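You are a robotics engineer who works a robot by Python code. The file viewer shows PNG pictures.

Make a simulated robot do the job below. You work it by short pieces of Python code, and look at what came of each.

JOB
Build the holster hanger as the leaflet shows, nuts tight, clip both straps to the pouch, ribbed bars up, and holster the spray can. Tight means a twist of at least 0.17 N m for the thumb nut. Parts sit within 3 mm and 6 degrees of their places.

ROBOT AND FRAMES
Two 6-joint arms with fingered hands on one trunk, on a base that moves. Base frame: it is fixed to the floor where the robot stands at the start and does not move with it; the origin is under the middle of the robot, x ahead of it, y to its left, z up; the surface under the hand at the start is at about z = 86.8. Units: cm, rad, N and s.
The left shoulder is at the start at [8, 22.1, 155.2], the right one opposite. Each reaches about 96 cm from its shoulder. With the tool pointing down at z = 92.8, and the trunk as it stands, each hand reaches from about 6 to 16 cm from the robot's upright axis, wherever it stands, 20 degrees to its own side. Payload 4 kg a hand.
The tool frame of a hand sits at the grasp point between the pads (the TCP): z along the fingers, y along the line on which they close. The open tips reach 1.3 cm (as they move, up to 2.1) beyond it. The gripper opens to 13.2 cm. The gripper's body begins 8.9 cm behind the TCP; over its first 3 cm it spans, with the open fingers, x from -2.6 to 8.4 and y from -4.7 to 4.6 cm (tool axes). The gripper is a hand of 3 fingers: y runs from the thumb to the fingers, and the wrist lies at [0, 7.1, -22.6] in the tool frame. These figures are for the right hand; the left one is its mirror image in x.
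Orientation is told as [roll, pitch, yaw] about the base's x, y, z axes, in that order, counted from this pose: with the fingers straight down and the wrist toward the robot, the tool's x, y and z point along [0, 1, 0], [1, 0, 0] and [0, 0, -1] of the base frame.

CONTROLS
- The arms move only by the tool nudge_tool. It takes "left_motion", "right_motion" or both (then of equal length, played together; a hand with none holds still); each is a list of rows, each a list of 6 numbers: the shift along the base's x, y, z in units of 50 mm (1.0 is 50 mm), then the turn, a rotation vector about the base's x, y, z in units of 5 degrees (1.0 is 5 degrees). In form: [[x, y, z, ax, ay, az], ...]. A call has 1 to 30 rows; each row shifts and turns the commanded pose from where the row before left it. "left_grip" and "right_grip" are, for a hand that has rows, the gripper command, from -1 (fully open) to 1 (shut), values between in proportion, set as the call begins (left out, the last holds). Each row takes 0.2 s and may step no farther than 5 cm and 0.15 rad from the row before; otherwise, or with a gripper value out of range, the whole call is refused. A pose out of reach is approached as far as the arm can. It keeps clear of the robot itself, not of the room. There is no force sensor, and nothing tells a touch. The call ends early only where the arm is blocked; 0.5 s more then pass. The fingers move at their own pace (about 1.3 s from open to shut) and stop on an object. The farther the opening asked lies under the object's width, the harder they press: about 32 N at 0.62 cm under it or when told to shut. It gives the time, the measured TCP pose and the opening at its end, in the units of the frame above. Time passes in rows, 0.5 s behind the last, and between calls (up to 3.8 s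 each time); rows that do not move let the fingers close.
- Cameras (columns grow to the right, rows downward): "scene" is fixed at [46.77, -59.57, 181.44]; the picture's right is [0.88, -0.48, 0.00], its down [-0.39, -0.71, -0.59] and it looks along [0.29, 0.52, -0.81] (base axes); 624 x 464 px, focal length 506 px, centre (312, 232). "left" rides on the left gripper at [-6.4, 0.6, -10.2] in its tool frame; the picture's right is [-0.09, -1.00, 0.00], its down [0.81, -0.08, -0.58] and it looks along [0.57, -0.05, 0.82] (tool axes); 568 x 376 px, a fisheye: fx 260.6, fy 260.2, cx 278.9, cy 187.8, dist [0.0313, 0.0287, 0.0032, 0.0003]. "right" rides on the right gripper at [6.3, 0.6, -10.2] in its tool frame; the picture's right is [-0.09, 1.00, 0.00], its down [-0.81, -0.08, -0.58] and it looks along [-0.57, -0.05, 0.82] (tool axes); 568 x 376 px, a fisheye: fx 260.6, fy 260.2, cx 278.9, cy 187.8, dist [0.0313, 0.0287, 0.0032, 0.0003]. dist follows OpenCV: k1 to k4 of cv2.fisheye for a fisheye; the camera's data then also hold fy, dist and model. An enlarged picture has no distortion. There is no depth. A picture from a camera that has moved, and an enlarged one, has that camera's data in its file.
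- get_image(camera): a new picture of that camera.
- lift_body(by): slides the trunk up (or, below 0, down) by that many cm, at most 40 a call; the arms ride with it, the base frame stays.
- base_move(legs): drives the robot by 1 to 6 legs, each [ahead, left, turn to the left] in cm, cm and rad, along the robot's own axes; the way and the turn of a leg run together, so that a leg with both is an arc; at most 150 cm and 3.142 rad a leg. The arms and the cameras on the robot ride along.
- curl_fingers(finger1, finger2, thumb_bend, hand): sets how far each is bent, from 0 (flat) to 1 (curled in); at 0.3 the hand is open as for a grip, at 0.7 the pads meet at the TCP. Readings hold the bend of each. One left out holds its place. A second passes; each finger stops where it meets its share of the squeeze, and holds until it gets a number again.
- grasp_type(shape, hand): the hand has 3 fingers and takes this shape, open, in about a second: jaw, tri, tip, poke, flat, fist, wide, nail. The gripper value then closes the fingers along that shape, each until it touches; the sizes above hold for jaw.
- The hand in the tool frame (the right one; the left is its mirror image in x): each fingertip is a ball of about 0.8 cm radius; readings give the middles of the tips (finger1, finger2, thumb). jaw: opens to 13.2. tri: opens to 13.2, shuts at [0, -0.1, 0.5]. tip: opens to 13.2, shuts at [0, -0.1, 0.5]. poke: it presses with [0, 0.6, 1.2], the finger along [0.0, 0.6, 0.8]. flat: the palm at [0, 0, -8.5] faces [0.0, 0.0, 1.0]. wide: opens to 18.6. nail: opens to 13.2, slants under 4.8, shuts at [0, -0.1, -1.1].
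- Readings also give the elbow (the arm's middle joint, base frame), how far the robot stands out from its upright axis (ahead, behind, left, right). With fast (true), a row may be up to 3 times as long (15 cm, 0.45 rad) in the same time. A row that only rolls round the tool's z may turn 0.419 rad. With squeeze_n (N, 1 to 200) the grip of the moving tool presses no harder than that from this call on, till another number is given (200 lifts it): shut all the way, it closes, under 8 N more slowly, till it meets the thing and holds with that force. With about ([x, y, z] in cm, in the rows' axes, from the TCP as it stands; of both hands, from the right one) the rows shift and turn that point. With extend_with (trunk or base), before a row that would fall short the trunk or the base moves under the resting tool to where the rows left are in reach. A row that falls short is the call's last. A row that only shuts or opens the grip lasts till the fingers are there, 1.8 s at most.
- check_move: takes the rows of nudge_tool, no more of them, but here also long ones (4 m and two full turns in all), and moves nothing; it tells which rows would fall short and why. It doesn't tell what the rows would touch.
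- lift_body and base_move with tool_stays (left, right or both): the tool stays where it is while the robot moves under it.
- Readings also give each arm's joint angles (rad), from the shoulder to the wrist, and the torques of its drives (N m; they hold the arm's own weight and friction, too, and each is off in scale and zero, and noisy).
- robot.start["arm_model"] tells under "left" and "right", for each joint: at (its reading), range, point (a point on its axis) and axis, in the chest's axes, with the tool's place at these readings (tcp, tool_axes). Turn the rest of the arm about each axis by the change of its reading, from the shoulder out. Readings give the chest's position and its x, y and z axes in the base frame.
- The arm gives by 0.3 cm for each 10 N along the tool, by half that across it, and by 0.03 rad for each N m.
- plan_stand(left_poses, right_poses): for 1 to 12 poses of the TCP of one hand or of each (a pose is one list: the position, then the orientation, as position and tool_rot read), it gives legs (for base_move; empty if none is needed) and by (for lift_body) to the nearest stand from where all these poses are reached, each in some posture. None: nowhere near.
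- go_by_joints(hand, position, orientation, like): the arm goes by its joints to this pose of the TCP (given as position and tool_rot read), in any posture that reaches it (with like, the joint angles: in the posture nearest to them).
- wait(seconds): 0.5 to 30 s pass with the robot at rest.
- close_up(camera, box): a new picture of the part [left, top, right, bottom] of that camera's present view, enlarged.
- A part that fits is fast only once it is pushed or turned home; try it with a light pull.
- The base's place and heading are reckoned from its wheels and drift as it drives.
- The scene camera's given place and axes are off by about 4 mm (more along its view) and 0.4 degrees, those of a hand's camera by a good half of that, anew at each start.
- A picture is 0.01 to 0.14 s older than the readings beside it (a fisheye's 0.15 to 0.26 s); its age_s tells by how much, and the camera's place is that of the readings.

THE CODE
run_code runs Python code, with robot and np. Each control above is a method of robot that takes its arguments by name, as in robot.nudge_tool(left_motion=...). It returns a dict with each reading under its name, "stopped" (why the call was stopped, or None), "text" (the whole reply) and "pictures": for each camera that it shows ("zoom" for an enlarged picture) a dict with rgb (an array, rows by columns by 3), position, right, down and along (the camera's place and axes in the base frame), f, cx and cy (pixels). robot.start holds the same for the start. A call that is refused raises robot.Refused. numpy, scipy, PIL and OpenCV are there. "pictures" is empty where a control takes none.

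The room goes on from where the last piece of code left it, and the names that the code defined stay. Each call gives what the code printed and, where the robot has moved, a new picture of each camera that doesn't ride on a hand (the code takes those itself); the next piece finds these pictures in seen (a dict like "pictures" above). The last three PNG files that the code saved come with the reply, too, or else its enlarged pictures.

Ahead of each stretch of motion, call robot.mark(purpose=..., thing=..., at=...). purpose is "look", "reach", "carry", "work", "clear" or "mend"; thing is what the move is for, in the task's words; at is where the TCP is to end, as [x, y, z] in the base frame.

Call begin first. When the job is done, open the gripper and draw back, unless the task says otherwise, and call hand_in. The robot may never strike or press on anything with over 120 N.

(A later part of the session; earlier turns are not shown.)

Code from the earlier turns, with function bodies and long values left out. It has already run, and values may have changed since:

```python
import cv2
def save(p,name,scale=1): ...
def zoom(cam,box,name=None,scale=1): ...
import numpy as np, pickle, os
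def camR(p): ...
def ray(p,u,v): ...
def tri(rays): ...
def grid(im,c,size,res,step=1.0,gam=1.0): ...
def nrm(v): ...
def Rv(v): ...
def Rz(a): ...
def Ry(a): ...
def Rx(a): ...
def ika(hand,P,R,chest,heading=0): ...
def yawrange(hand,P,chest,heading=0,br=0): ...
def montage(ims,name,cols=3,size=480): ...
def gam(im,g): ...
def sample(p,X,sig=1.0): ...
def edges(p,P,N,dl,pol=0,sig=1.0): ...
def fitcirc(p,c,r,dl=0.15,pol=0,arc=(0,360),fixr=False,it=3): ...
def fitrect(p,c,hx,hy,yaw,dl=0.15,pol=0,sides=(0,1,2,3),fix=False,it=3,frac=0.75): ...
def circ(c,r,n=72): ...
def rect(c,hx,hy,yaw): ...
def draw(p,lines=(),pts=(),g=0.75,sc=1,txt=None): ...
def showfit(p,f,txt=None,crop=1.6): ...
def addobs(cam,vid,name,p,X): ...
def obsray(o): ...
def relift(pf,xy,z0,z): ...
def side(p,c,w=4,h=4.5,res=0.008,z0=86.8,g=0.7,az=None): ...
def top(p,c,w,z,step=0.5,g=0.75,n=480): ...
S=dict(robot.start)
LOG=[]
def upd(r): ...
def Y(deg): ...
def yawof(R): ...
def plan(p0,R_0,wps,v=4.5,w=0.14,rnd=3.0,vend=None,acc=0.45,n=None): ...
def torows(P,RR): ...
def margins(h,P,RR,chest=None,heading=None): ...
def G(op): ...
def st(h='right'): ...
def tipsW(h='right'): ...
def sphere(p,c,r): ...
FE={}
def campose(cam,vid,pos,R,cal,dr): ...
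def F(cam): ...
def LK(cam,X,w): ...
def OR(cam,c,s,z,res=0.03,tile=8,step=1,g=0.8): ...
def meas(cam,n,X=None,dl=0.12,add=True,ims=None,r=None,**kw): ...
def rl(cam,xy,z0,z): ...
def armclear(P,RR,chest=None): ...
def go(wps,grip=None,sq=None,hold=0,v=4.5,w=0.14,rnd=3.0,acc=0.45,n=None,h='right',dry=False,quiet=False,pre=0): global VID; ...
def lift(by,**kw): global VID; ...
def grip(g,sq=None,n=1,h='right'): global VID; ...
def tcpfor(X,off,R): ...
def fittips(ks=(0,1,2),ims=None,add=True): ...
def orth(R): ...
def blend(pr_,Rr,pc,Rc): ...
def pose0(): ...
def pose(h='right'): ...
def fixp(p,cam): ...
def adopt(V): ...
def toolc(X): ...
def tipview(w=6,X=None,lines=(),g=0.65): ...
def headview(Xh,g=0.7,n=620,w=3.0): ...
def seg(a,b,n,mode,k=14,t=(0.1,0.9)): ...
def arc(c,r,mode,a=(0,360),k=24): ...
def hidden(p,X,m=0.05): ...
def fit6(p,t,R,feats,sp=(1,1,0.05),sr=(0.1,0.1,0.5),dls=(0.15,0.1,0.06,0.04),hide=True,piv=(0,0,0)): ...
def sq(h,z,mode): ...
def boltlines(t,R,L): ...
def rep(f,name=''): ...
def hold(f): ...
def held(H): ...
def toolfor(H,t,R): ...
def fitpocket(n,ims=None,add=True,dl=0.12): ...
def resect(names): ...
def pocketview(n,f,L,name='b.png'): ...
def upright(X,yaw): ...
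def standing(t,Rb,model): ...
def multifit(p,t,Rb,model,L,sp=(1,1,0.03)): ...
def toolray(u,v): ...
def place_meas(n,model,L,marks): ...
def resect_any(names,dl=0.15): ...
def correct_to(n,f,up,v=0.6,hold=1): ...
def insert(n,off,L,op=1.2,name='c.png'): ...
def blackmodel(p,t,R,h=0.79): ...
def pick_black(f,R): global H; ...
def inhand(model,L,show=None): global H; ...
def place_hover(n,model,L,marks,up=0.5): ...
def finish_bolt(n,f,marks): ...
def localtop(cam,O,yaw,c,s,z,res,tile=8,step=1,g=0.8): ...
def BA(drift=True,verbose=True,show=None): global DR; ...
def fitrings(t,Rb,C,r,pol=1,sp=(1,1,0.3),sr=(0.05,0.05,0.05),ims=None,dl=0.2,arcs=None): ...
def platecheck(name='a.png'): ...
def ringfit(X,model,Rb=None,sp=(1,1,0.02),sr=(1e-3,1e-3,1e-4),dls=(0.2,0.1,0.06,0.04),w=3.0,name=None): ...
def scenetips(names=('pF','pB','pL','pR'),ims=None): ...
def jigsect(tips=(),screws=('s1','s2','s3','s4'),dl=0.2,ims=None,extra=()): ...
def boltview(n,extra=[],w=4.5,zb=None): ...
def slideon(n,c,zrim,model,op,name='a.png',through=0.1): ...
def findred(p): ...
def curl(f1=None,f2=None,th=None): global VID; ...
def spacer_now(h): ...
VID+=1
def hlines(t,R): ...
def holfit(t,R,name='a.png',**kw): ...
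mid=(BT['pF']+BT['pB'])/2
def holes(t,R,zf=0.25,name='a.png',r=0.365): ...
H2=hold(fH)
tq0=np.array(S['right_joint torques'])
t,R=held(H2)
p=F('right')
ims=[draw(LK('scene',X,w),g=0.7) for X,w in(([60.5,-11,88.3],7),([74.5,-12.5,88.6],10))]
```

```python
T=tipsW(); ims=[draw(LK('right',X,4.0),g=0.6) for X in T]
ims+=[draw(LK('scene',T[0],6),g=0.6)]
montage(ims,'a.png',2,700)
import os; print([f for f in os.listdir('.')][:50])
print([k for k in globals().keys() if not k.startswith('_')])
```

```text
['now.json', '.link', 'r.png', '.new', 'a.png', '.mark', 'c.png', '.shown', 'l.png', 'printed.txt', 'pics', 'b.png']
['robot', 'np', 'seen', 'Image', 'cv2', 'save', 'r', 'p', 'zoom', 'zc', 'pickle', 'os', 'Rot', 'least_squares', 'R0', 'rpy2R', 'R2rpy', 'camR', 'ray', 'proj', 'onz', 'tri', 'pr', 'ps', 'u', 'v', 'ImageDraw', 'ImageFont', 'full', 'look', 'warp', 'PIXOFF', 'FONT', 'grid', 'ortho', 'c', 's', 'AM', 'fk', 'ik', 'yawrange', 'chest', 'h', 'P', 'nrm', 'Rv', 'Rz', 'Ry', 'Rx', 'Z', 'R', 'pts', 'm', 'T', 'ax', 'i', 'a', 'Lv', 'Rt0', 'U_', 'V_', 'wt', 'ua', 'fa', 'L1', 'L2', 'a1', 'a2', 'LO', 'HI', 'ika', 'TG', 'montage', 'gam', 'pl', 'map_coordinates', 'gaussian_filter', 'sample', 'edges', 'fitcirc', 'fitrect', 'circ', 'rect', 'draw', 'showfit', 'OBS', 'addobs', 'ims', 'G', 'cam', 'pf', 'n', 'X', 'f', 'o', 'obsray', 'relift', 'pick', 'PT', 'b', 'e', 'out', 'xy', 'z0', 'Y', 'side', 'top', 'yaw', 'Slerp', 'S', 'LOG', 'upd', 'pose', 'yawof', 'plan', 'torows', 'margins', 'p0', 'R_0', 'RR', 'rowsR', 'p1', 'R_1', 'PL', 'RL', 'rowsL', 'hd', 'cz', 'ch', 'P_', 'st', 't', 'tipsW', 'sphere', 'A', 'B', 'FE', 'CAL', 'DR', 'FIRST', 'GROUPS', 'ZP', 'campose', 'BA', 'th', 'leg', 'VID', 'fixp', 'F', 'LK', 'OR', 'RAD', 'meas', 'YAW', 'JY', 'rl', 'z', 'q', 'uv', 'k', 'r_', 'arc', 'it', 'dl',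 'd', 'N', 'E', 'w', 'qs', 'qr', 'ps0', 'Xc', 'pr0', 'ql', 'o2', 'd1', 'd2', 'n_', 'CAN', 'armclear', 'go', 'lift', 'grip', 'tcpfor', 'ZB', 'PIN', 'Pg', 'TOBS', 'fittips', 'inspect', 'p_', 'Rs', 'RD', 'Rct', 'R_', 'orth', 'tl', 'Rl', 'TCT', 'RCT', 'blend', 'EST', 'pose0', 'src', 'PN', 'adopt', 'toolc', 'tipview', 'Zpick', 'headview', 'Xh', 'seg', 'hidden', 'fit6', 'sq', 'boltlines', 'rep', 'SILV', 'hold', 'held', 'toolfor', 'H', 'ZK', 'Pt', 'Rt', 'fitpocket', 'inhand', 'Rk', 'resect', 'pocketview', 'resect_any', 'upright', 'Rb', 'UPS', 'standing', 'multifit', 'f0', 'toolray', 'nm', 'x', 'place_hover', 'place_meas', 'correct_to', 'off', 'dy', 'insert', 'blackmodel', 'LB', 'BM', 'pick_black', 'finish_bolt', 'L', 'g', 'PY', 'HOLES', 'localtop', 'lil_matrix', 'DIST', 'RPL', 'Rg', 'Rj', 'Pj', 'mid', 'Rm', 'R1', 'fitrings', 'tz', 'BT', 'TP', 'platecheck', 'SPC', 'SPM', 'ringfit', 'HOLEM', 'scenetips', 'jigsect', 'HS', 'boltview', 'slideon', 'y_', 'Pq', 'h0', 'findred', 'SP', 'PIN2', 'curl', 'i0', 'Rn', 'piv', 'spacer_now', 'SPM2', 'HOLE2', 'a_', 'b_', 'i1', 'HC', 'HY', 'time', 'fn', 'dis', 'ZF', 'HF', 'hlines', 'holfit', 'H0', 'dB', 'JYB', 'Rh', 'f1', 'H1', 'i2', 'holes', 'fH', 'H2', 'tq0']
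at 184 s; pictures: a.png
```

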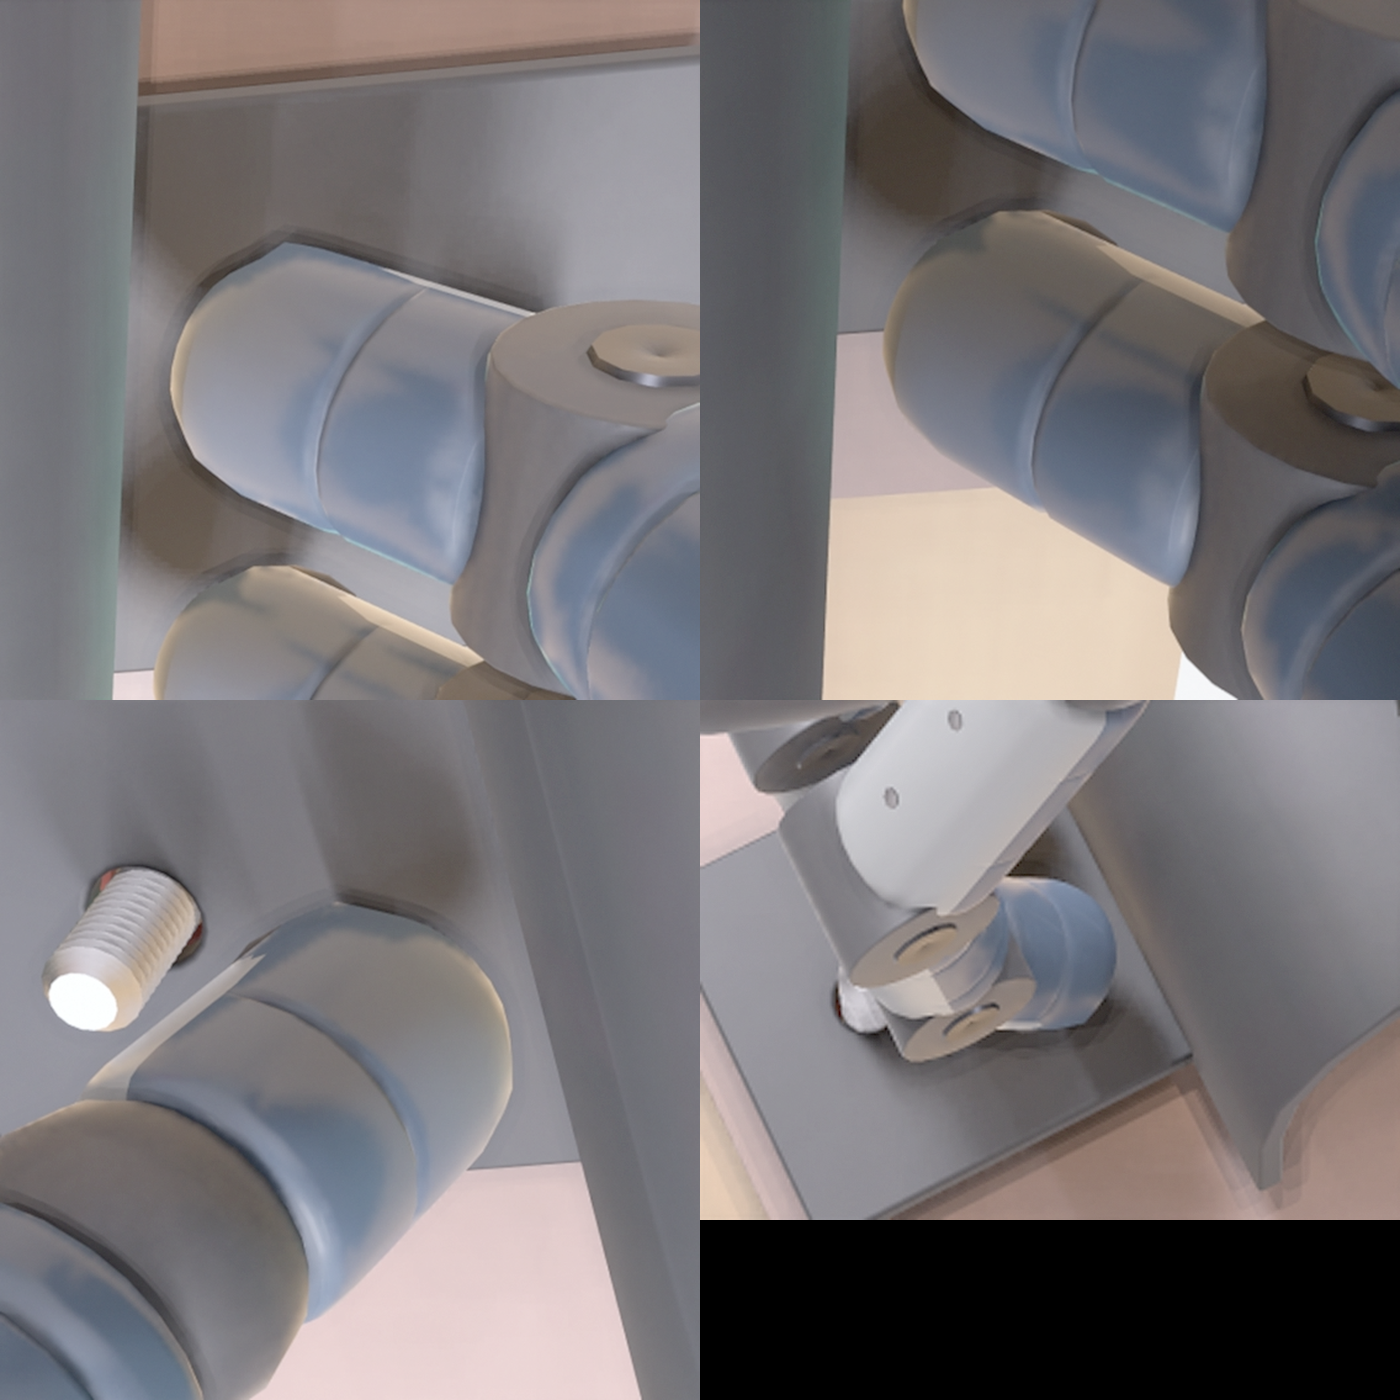

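```python
print(type(LOG),len(LOG)); 
try:
    for e in LOG[-5:]: print(e)
except Exception as ex: print(ex)
# tab model fit (left tab, seen by both cameras)
TH=0.4
def tabmodel(x0=-1.35,x1=1.8,w=1.25,r=0.36):
    return [arc([0,0,0],r,0,k=28),seg([x0,-w,0],[x0,w,0],[-1,0,0],0),seg([x0,w,0],[x1,w,0],[0,1,0],0)]
def tablines(t,R,x0=-1.35,x1=1.8,w=1.25,r=0.36,th=0.4):
    L=[np.array([[x0,-w,0],[x1,-w,0],[x1,w,0],[x0,w,0],[x0,-w,0]]),np.array([[x0,w,-th],[x0,-w,-th],[x1,-w,-th],[x1,w,-th]]),circ([0,0,0],r),circ([0,0,-th],r)]
    return [l@R.T+t for l in L]
ps=LK('scene',[60.5,-9.5,88.4],5); ph=LK('right',[60.5,-9.5,88.4],5)
draw(ps,sc=2).save('a.png'); draw(ph,sc=2).save('b.png'); print(ps['rgb'].shape,ph['rgb'].shape)
```

```text
<class 'list'> 0
(464, 624, 3) (568, 568, 3)
at 184 s; pictures: a.png, b.png
```

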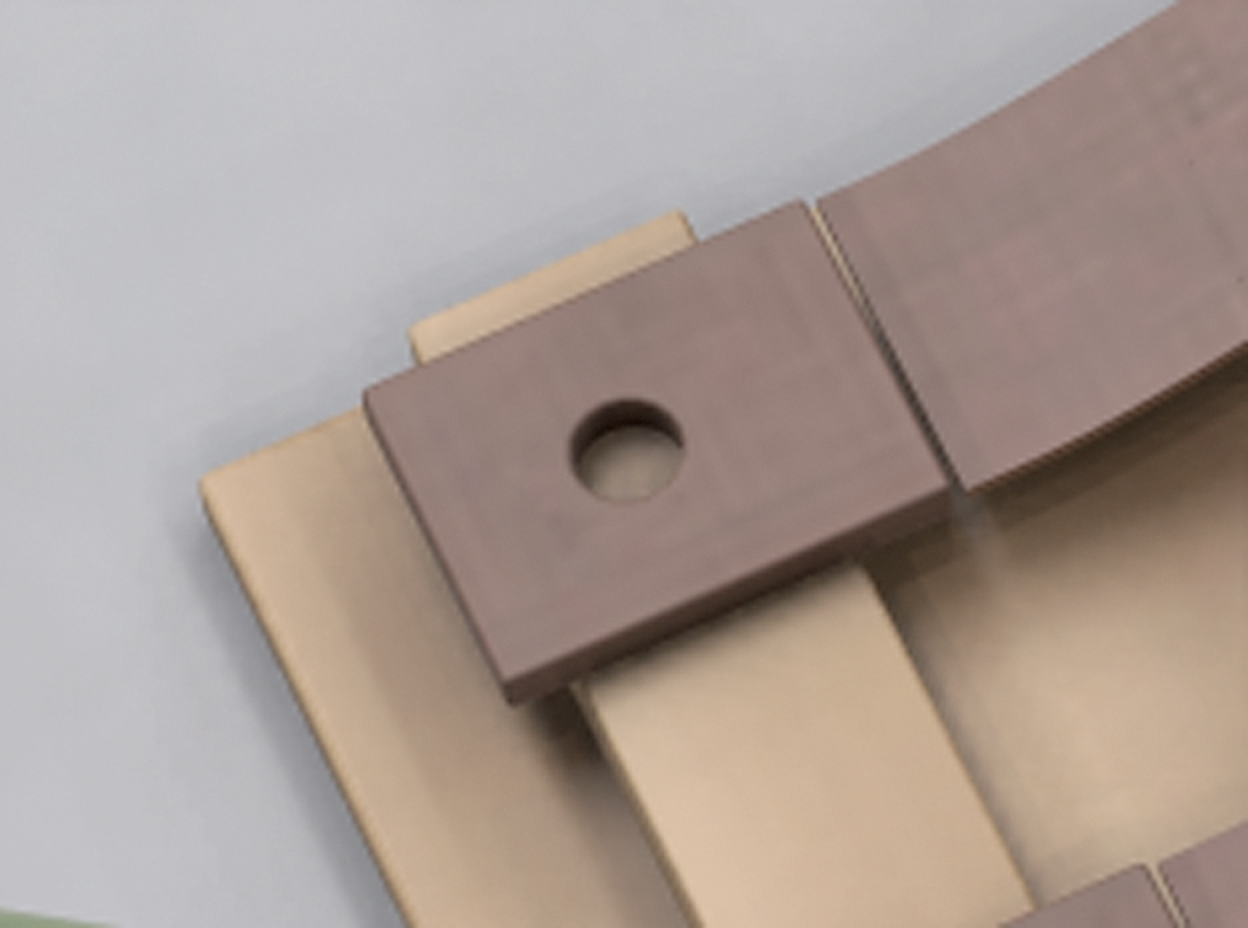

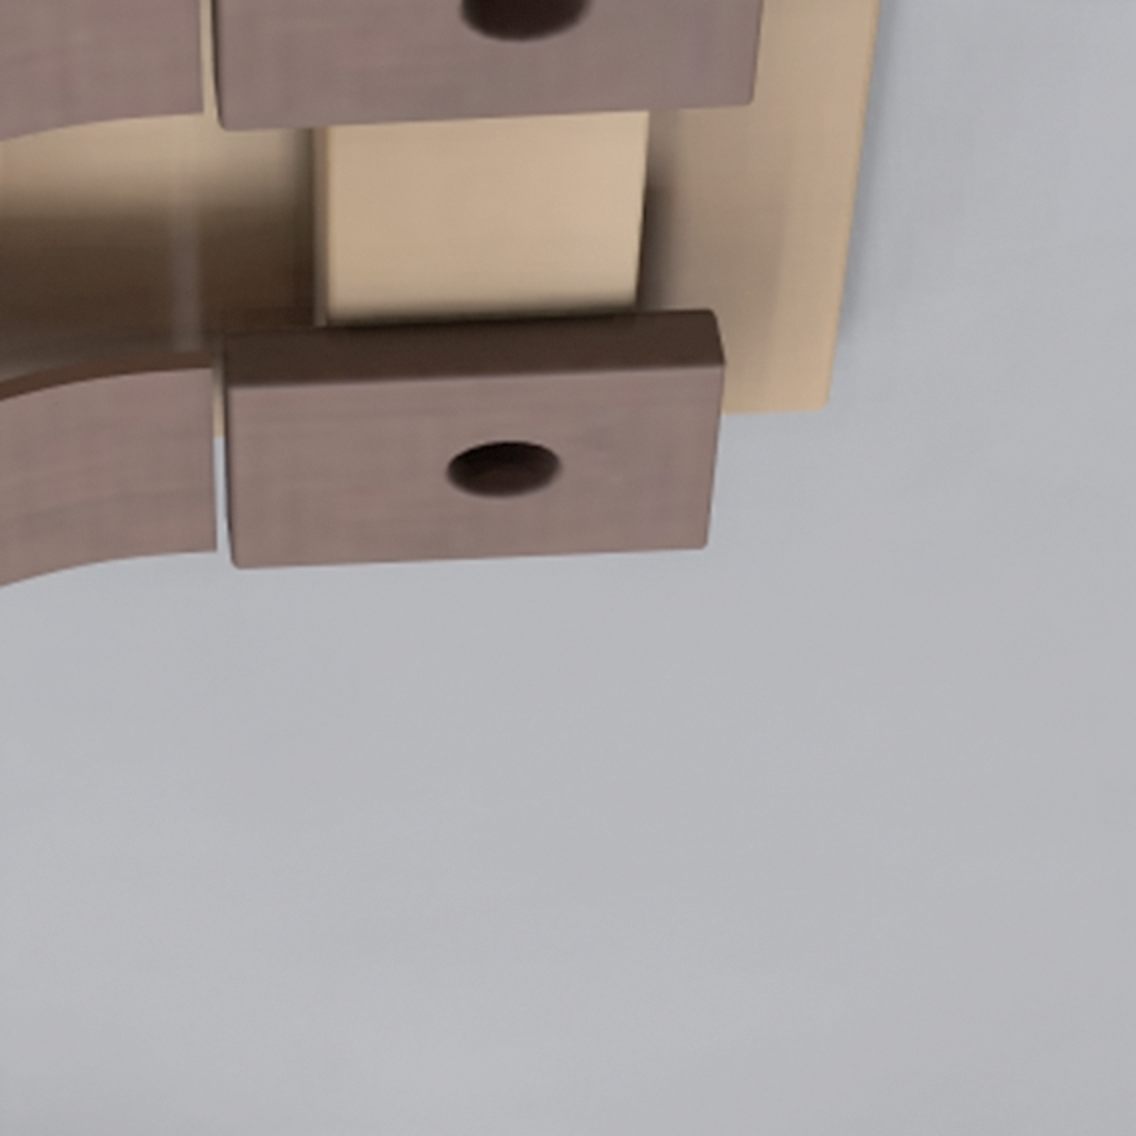

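```python
def tr2(a,b,pa=None,pb=None,sc=2):
    pa=ps if pa is None else pa; pb=ph if pb is None else pb
    ra=ray(pa,a[0]/sc,a[1]/sc); rb=ray(pb,b[0]/sc,b[1]/sc)
    return tri([ra,rb])
for nm,a,b in [('hole',(627,451),(504,469)),('free,-y top',(503,682),(724,364)),('free,+y top',(363,392),(708,547)),('strap,+y top',(803,199),(233,569)),('strap,-y top',(950,482),(228,388)),('free,-y bot',(510,705),(713,310)),('strap,-y bot',(953,510),(222,334)),('strap start -y',(968,490),(212,367)),('strap start +y',(816,202),(216,551)),('rack corner',(201,484),(829,406))]:
    print(nm,tr2(a,b))
```

```text
hole (array([60.678, -9.051, 87.727]), [0.010011872889762958, 0.010011872889745973])
free,-y top (array([ 59.247, -10.16 ,  87.686]), [0.012751662865221511, 0.012751662865224073])
free,+y top (array([59.346, -7.797, 87.723]), [0.0019455222677314233, 0.001945522267731055])
strap,+y top (array([62.516, -7.93 , 87.738]), [0.014448709117485593, 0.014448709117490756])
strap,-y top (array([ 62.424, -10.297,  87.708]), [0.010335084107917388, 0.010335084107917739])
free,-y bot (array([ 59.254, -10.158,  87.344]), [0.004638184873368734, 0.0046381848733694836])
strap,-y bot (array([ 62.415, -10.314,  87.37 ]), [0.018929269681161275, 0.018929269681155797])
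strap start -y (array([ 62.515, -10.352,  87.598]), [0.006487397687597404, 0.006487397687599993])
strap start +y (array([62.611, -7.922, 87.611]), [0.021726800442109447, 0.021726800442126448])
rack corner (array([58.274, -7.279, 86.613]), [0.0005443063003239646, 0.0005443063003295714])
at 184 s; pictures: none, as the robot has not moved
```

```python
ps=LK('scene',[74.5,-14.5,88.2],7); ph=LK('right',[74.5,-14.5,88.2],7)
draw(ps,sc=2).save('a.png'); draw(ph,sc=2).save('b.png')
pl_=fixp(zoom('scene',[503,362,563,418]),'scene'); draw(pl_,sc=2,g=0.7).save('c.png')
```

```text
at 184 s; pictures: a.png, b.png, c.png
```

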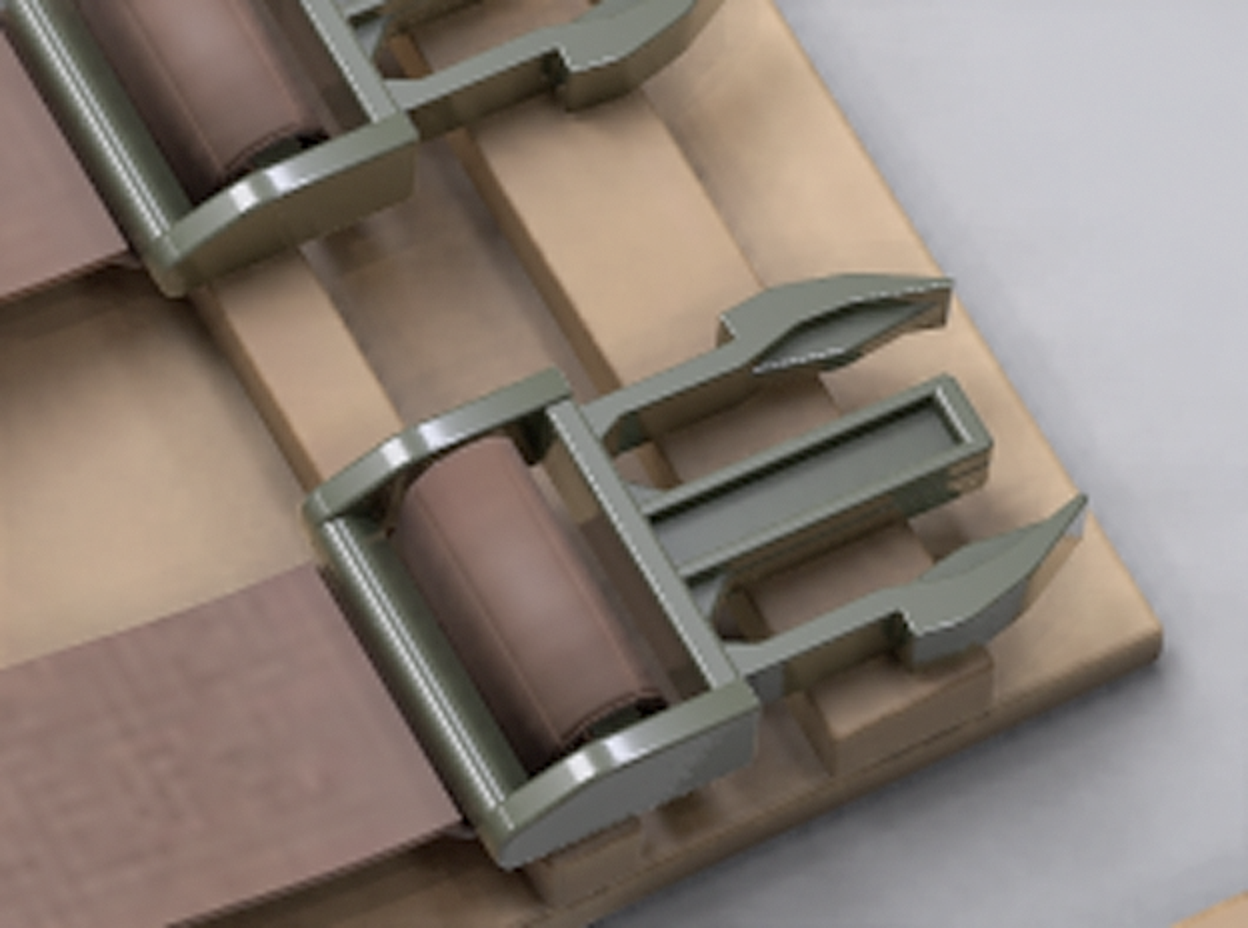

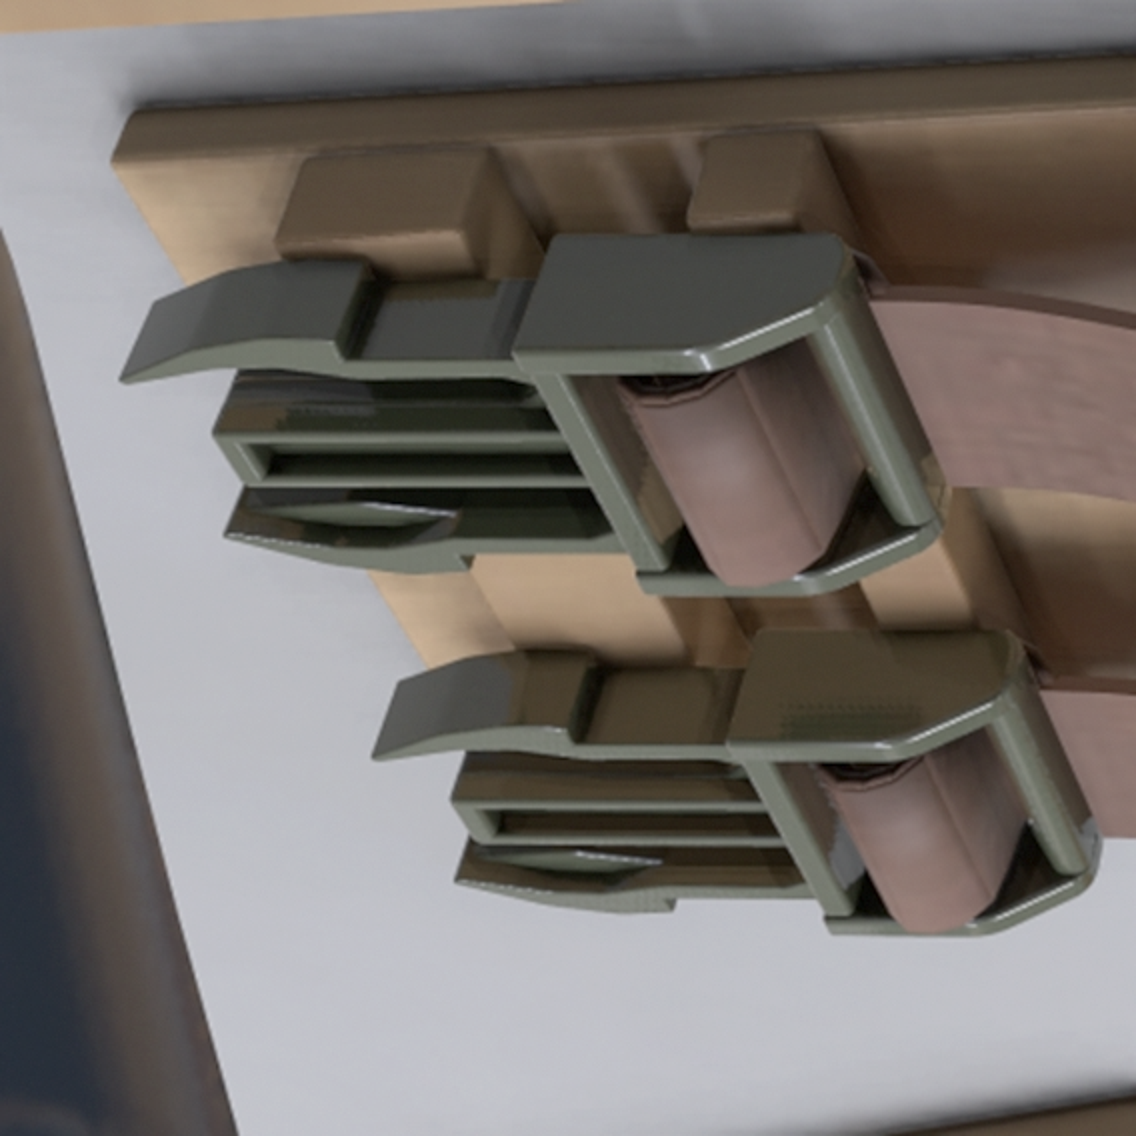

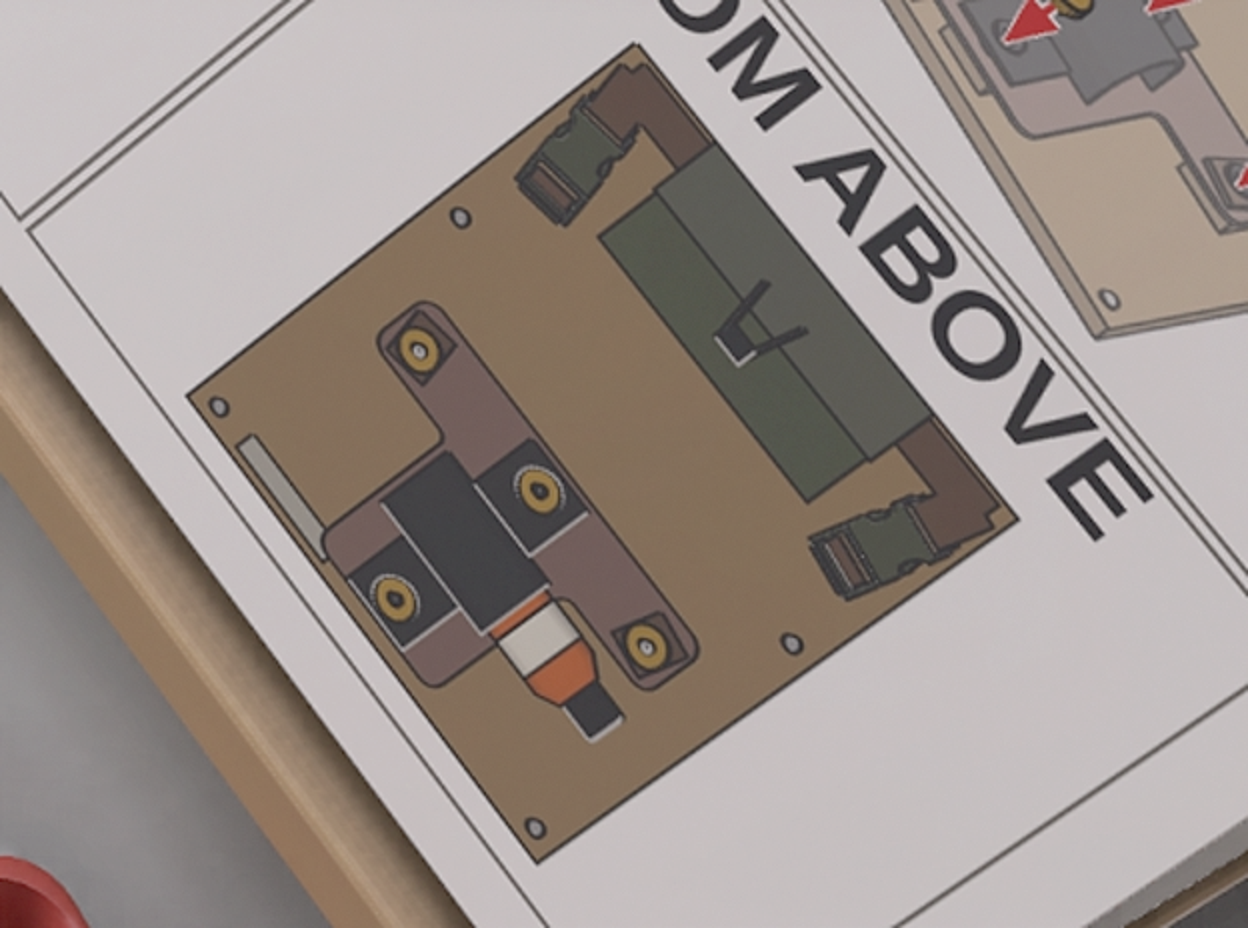

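```python
print({k:FE[k] for k in('s1','s2','s3','s4')})
src=np.float32([[219,406],[460,217],[792,643],[535,828]])/2
names=['s1','s2','s3','s4']
W4=np.array([FE[k][:2] for k in names]); 
# order: front-left, back-left, back-right, front-right
fl=W4[np.argmin(W4[:,0]-W4[:,1])]; bl=W4[np.argmax(W4[:,0]+W4[:,1])]; br=W4[np.argmax(W4[:,0]-W4[:,1])]; fr=W4[np.argmin(W4[:,0]+W4[:,1])]
res=0.03; c=(71.5,-33); s=(38,36)
def topx(P): return np.float32([[(c[1]+s[1]/2-p[1])/res,(c[0]+s[0]/2-p[0])/res] for p in P])
Hm=cv2.getPerspectiveTransform(src-0.5,topx([fl,bl,br,fr])-0.5)
im=cv2.warpPerspective(pl_['rgb'],Hm,(int(s[1]/res),int(s[0]/res)),flags=cv2.INTER_CUBIC)
grid(im,c,s,res,2,0.6).save('a.png')
ims=[gam(zoom('scene',b)['rgb'],0.8) for b in([440,248,460,266],[408,238,444,276])]
montage(ims,'b.png',2,800)
```

```text
{'s1': array([ 56.517, -19.92 ,  87.383]), 's2': array([ 75.71 , -20.736,  87.383]), 's3': array([ 74.614, -45.917,  87.382]), 's4': array([ 55.44 , -45.104,  87.382])}
at 184 s; pictures: a.png, b.png
```

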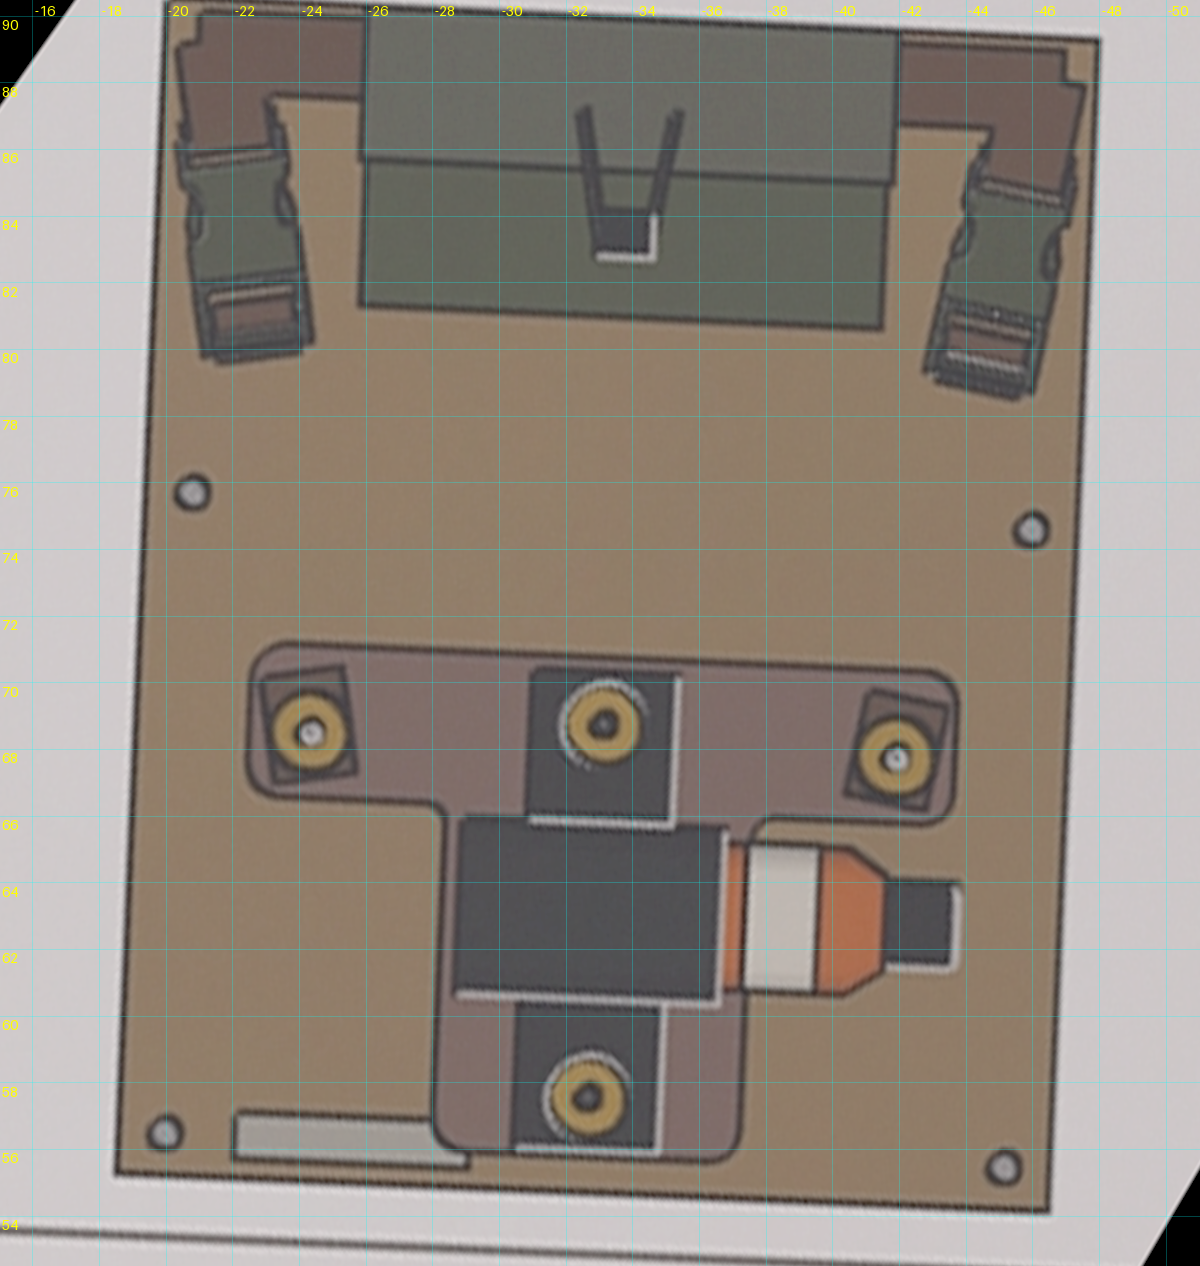

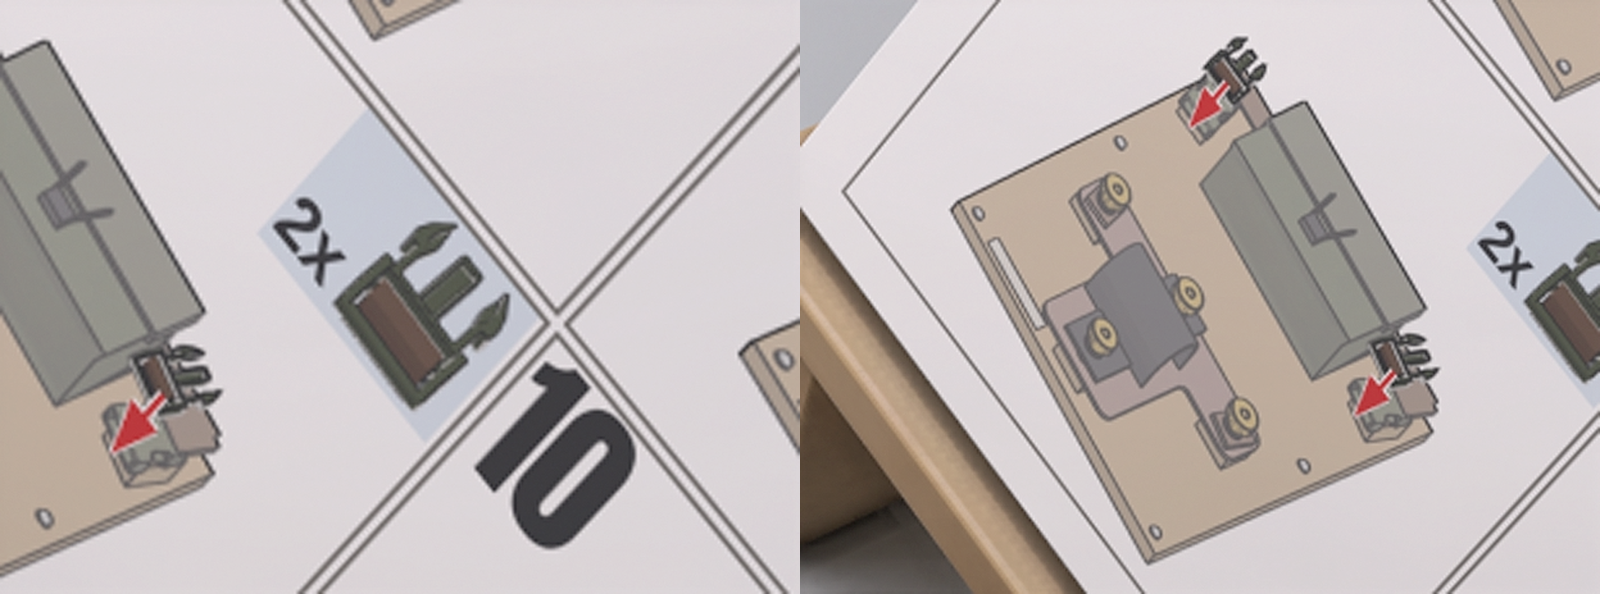

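```python
for nm,a,b in [('front top -y outer',(757,705),(515,353)),('front bot -y outer',(752,760),(553,236)),('front top +y outer',(556,368),(641,593)),('ridge -y',(590,783),(700,350)),('rear -y top',(510,832),(822,303)),('rear bot -y',(505,868),(838,236)),('prong tip -y top',(1086,496),(121,380)),('prong tip +y top',(952,281),(223,536)),('barb -y top',(914,635),(333,342)),('barb -y bot',(914,668),(364,264)),('tongue end -y top',(992,443),(214,432)),('tongue end +y top',(946,375),(245,486)),('riser corner',(988,652),(278,245)),('rack corner',(1162,630),(113,160)),('strap end -y',(459,823),(868,299))]:
    X,e=tr2(a,b); print(nm,X,'%.3f'%e[0],'local',Rz(np.radians(2.4))@(X-[74.6,-15.1,87.3]))
```

```text
front top -y outer [ 74.337 -16.787  88.258] 0.034 local [-0.192 -1.696  0.958]
front bot -y outer [ 74.333 -16.769  87.387] 0.038 local [-0.197 -1.679  0.087]
front top +y outer [ 74.493 -13.576  88.257] 0.042 local [-0.17   1.518  0.957]
ridge -y [ 72.954 -16.788  88.341] 0.078 local [-1.574 -1.756  1.041]
rear -y top [ 72.286 -16.657  87.971] 0.019 local [-2.247 -1.652  0.671]
rear bot -y [ 72.254 -16.686  87.496] 0.039 local [-2.278 -1.683  0.196]
prong tip -y top [ 77.461 -16.365  87.991] 0.034 local [ 2.911 -1.144  0.691]
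prong tip +y top [ 77.544 -14.282  88.005] 0.033 local [2.907 0.941 0.705]
barb -y top [ 75.708 -16.777  88.075] 0.036 local [ 1.177 -1.629  0.775]
barb -y bot [ 75.738 -16.727  87.463] 0.016 local [ 1.206 -1.578  0.163]
tongue end -y top [ 77.083 -15.62   87.984] 0.029 local [ 2.503 -0.416  0.684]
tongue end +y top [ 77.079 -14.975  88.034] 0.039 local [2.471 0.228 0.734]
riser corner [ 76.346 -16.845  87.348] 0.040 local [ 1.818 -1.671  0.048]
rack corner [ 77.786 -17.03   86.686] 0.029 local [ 3.264 -1.795 -0.614]
strap end -y [ 72.08  -16.314  87.756] 0.045 local [-2.467 -1.319  0.456]
at 184 s; pictures: none, as the robot has not moved
```

```python
TX0,TX1,TW,TR,TT=-1.4,1.8,1.2,0.36,0.4
def tablines(t,R):
    L=[np.array([[TX0,-TW,0],[TX1,-TW,0],[TX1,TW,0],[TX0,TW,0],[TX0,-TW,0]]),circ([0,0,0],TR),circ([0,0,-TT],TR)]
    return [l@R.T+t for l in L]
def tabfeats(cam,t,R):
    c=R.T@(cam-t); fs=[]
    a=np.degrees(np.arctan2(c[1],c[0]))
    fs.append(arc([0,0,0],TR,0,a=(a+100,a+260),k=20))
    fs.append(arc([0,0,0],TR,0,a=(a-70,a+70),k=16))
    for p0_,p1_,n_ in(([TX0,-TW],[TX0,TW],[-1,0]),([TX0,TW],[TX1,TW],[0,1]),([TX0,-TW],[TX1,-TW],[0,-1])):
        z=-TT if np.dot(c[:2]-p0_,n_)>0 else 0
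        fs.append(seg(p0_+[z],p1_+[z],n_+[0],0))
    return fs
def tabfit(t,R,cam='right',w=5,name=None,**kw):
    p=LK(cam,t+R@[0.2,0,0],w); f=fit6(p,t,R,tabfeats(p['position'],t,R),hide=(cam=='right'),**kw); rep(f,'tab'); f['im']=draw(p,tablines(f['t'],f['R']),[f['E']],g=0.65)
    if name: f['im'].resize((900,int(900*f['im'].height/f['im'].width))).save(name)
    return f
JR=Rz(np.radians(-2.45))
fA=tabfit(np.array([60.68,-9.05,87.72]),JR,'scene',sp=(1,1,0.002),sr=(1e-4,1e-4,0.5))
fA2=tabfit(np.array([60.68,-9.05,87.72]),JR,sp=(1,1,0.002),sr=(1e-4,1e-4,0.5))
fB=tabfit(np.array([60.45,-14.5,87.72]),JR,sp=(1,1,0.002),sr=(1e-4,1e-4,0.5),dls=(0.25,0.15,0.1,0.06,0.04))
montage([fA['im'],fA2['im'],fB['im']],'a.png',3,600)
save(F('left'),'b.png',2)
for P_ in([60.6,-14.5,87.2],[68.8,-24.2,88.6],[68.8,-24.2,100],[68,-41.8,88.6],[60.8,-9,87.2],[60.8,-9,108],[68,-41.8,108]): print(P_,yawrange('right',P_,S['chest position'],0.344))
```

```text
tab [60.678 -9.037 87.72 ] tilt [ 0. -0.] yaw -2.4 sd [0.007 0.006 0.002] [0.  0.  0.5] res 0.005 n 78
tab [60.696 -9.025 87.72 ] tilt [ 0. -0.] yaw -2.6 sd [0.007 0.012 0.002] [0.  0.  0.8] res 0.004 n 78
tab [ 60.479 -14.535  87.72 ] tilt [ 0. -0.] yaw -2.5 sd [0.007 0.011 0.002] [0.  0.  0.8] res 0.006 n 78
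[60.6, -14.5, 87.2] ######|##xxxx|xxxx##|#####x#
[68.8, -24.2, 88.6] ######|#xxxxx|xxx###|#######
[68.8, -24.2, 100] #####x|xxxxxx|xxxxx#|####x##
[68, -41.8, 88.6] ######|######|######|###x###
[60.8, -9, 87.2] x#####|##xxxx|xxxx##|######x
[60.8, -9, 108] x####x|xxxxxx|xxxxxx|xx####x
[68, -41.8, 108] ####xx|xxxxxx|xxxx##|###x###
at 184 s; pictures: a.png, b.png
```

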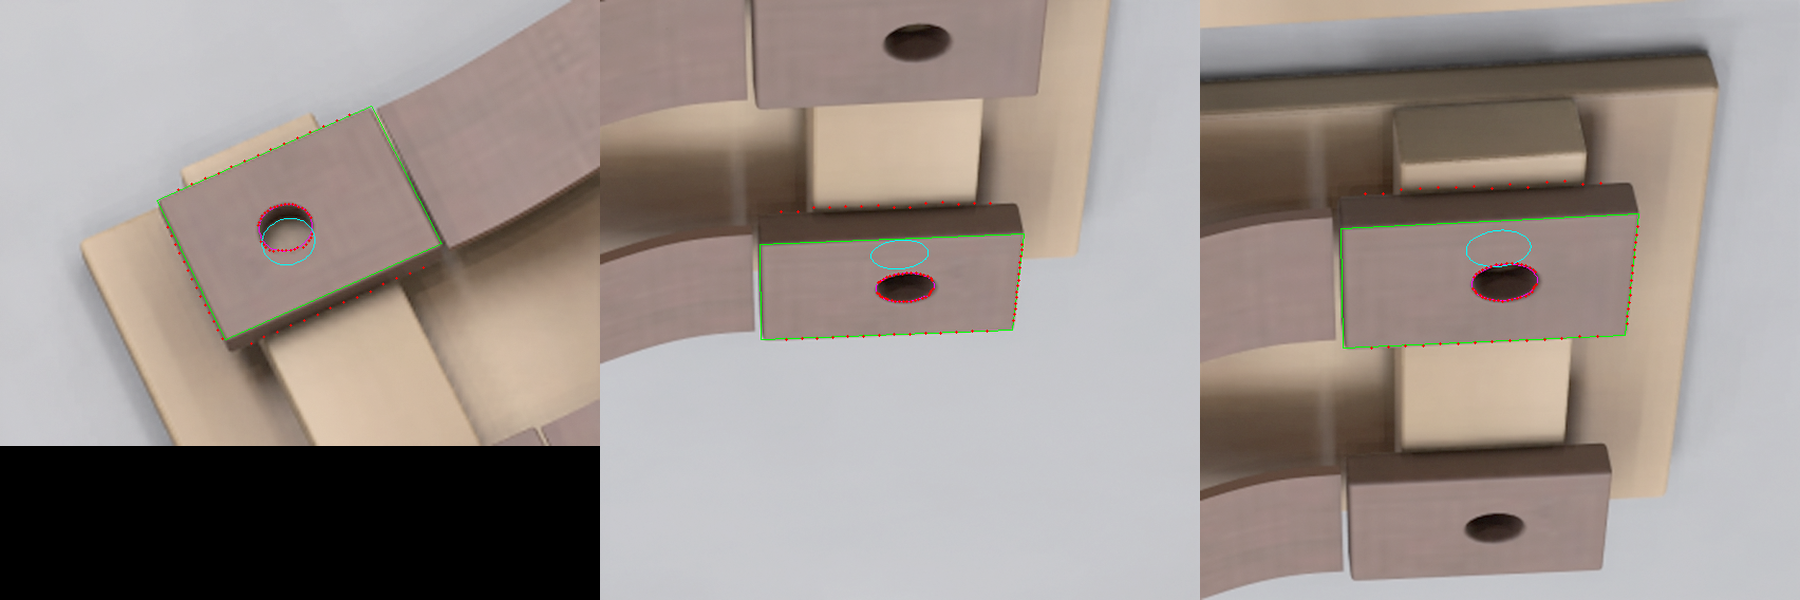

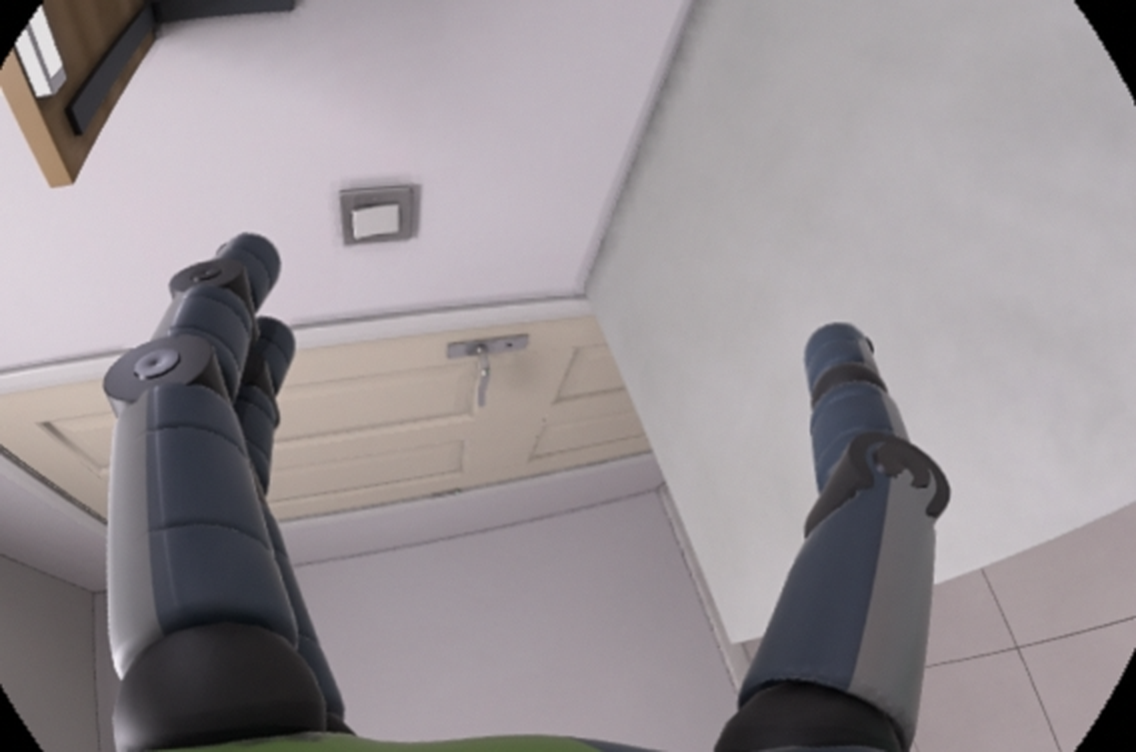

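```python
TABA=np.array([60.68,-9.04,87.72]); TABB=np.array([60.45,-14.54,87.72])
lift(4.6); st()
Rg=JR@Y(-90); Pg=TABB+JR@[0.2,0,0]
robot.mark(purpose='reach',thing='strap end tab',at=[round(Pg[0],1),round(Pg[1],1),87.2])
p0,R_0=pose()
go([(np.r_[62,-23,96.5],Y(-135)),(np.r_[Pg[:2],93.0],Rg)],rnd=5,w=0.14)
upd(robot.grasp_type(shape='nail',hand='right')); VID+=1; st()
go([(np.r_[Pg[:2],90.0],Rg)],grip=G(3.3),sq=200,n=6,hold=2); st()
save(F('right'),'a.png',2)
```

```text
t=184.7 [ 63.159 -32.506  95.893] rpy [  0.4   -0.11 177.5 ] open 6.0 tips [[1.18, 3.88, 0.49], [-1.2, 3.83, 0.49], [-0.02, -3.84, 0.41]] bend [0.52, 0.52, 0.51] chest [14.65, 10.98, 155.52]
t=184.7 [ 63.159 -32.506  95.893] rpy [  0.4   -0.11 177.5 ] open 6.0 tips [[1.18, 3.88, 0.49], [-1.2, 3.83, 0.49], [-0.02, -3.84, 0.41]] bend [0.52, 0.52, 0.51] chest [14.65, 10.98, 155.52]
rows 13 margin 0.16 can 21.9 every row is in reach
t=188.6 at [ 60.812 -14.46   92.94 ] err [ 0.162  0.089 -0.06 ] rot err [ 0.27  0.23 -0.18] yaw -92.6 open 6.0 chest z 155.53
t=189.5 [ 60.821 -14.48   92.92 ] rpy [ -0.23   0.29 -92.65] open 13.14 tips [[1.24, 7.27, 0.56], [-1.22, 7.2, 0.58], [0.05, -7.46, 0.58]] bend [0.31, 0.31, 0.3] chest [14.68, 11.02, 155.53]
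rows 8 margin 0.16 can 21.8 every row is in reach
t=191.6 at [ 60.547 -14.694  90.145] err [-0.103 -0.145  0.145] rot err [ 0.28  0.23 -0.22] yaw -92.7 open 3.03 chest z 155.53
t=191.6 [ 60.547 -14.694  90.145] rpy [ -0.23   0.29 -92.65] open 3.03 tips [[1.21, 2.09, -1.17], [-1.18, 2.0, -1.21], [0.01, -2.1, -1.4]] bend [0.68, 0.68, 0.48] chest [14.68, 11.02, 155.53]
at 192 s; pictures: scene, a.png
```

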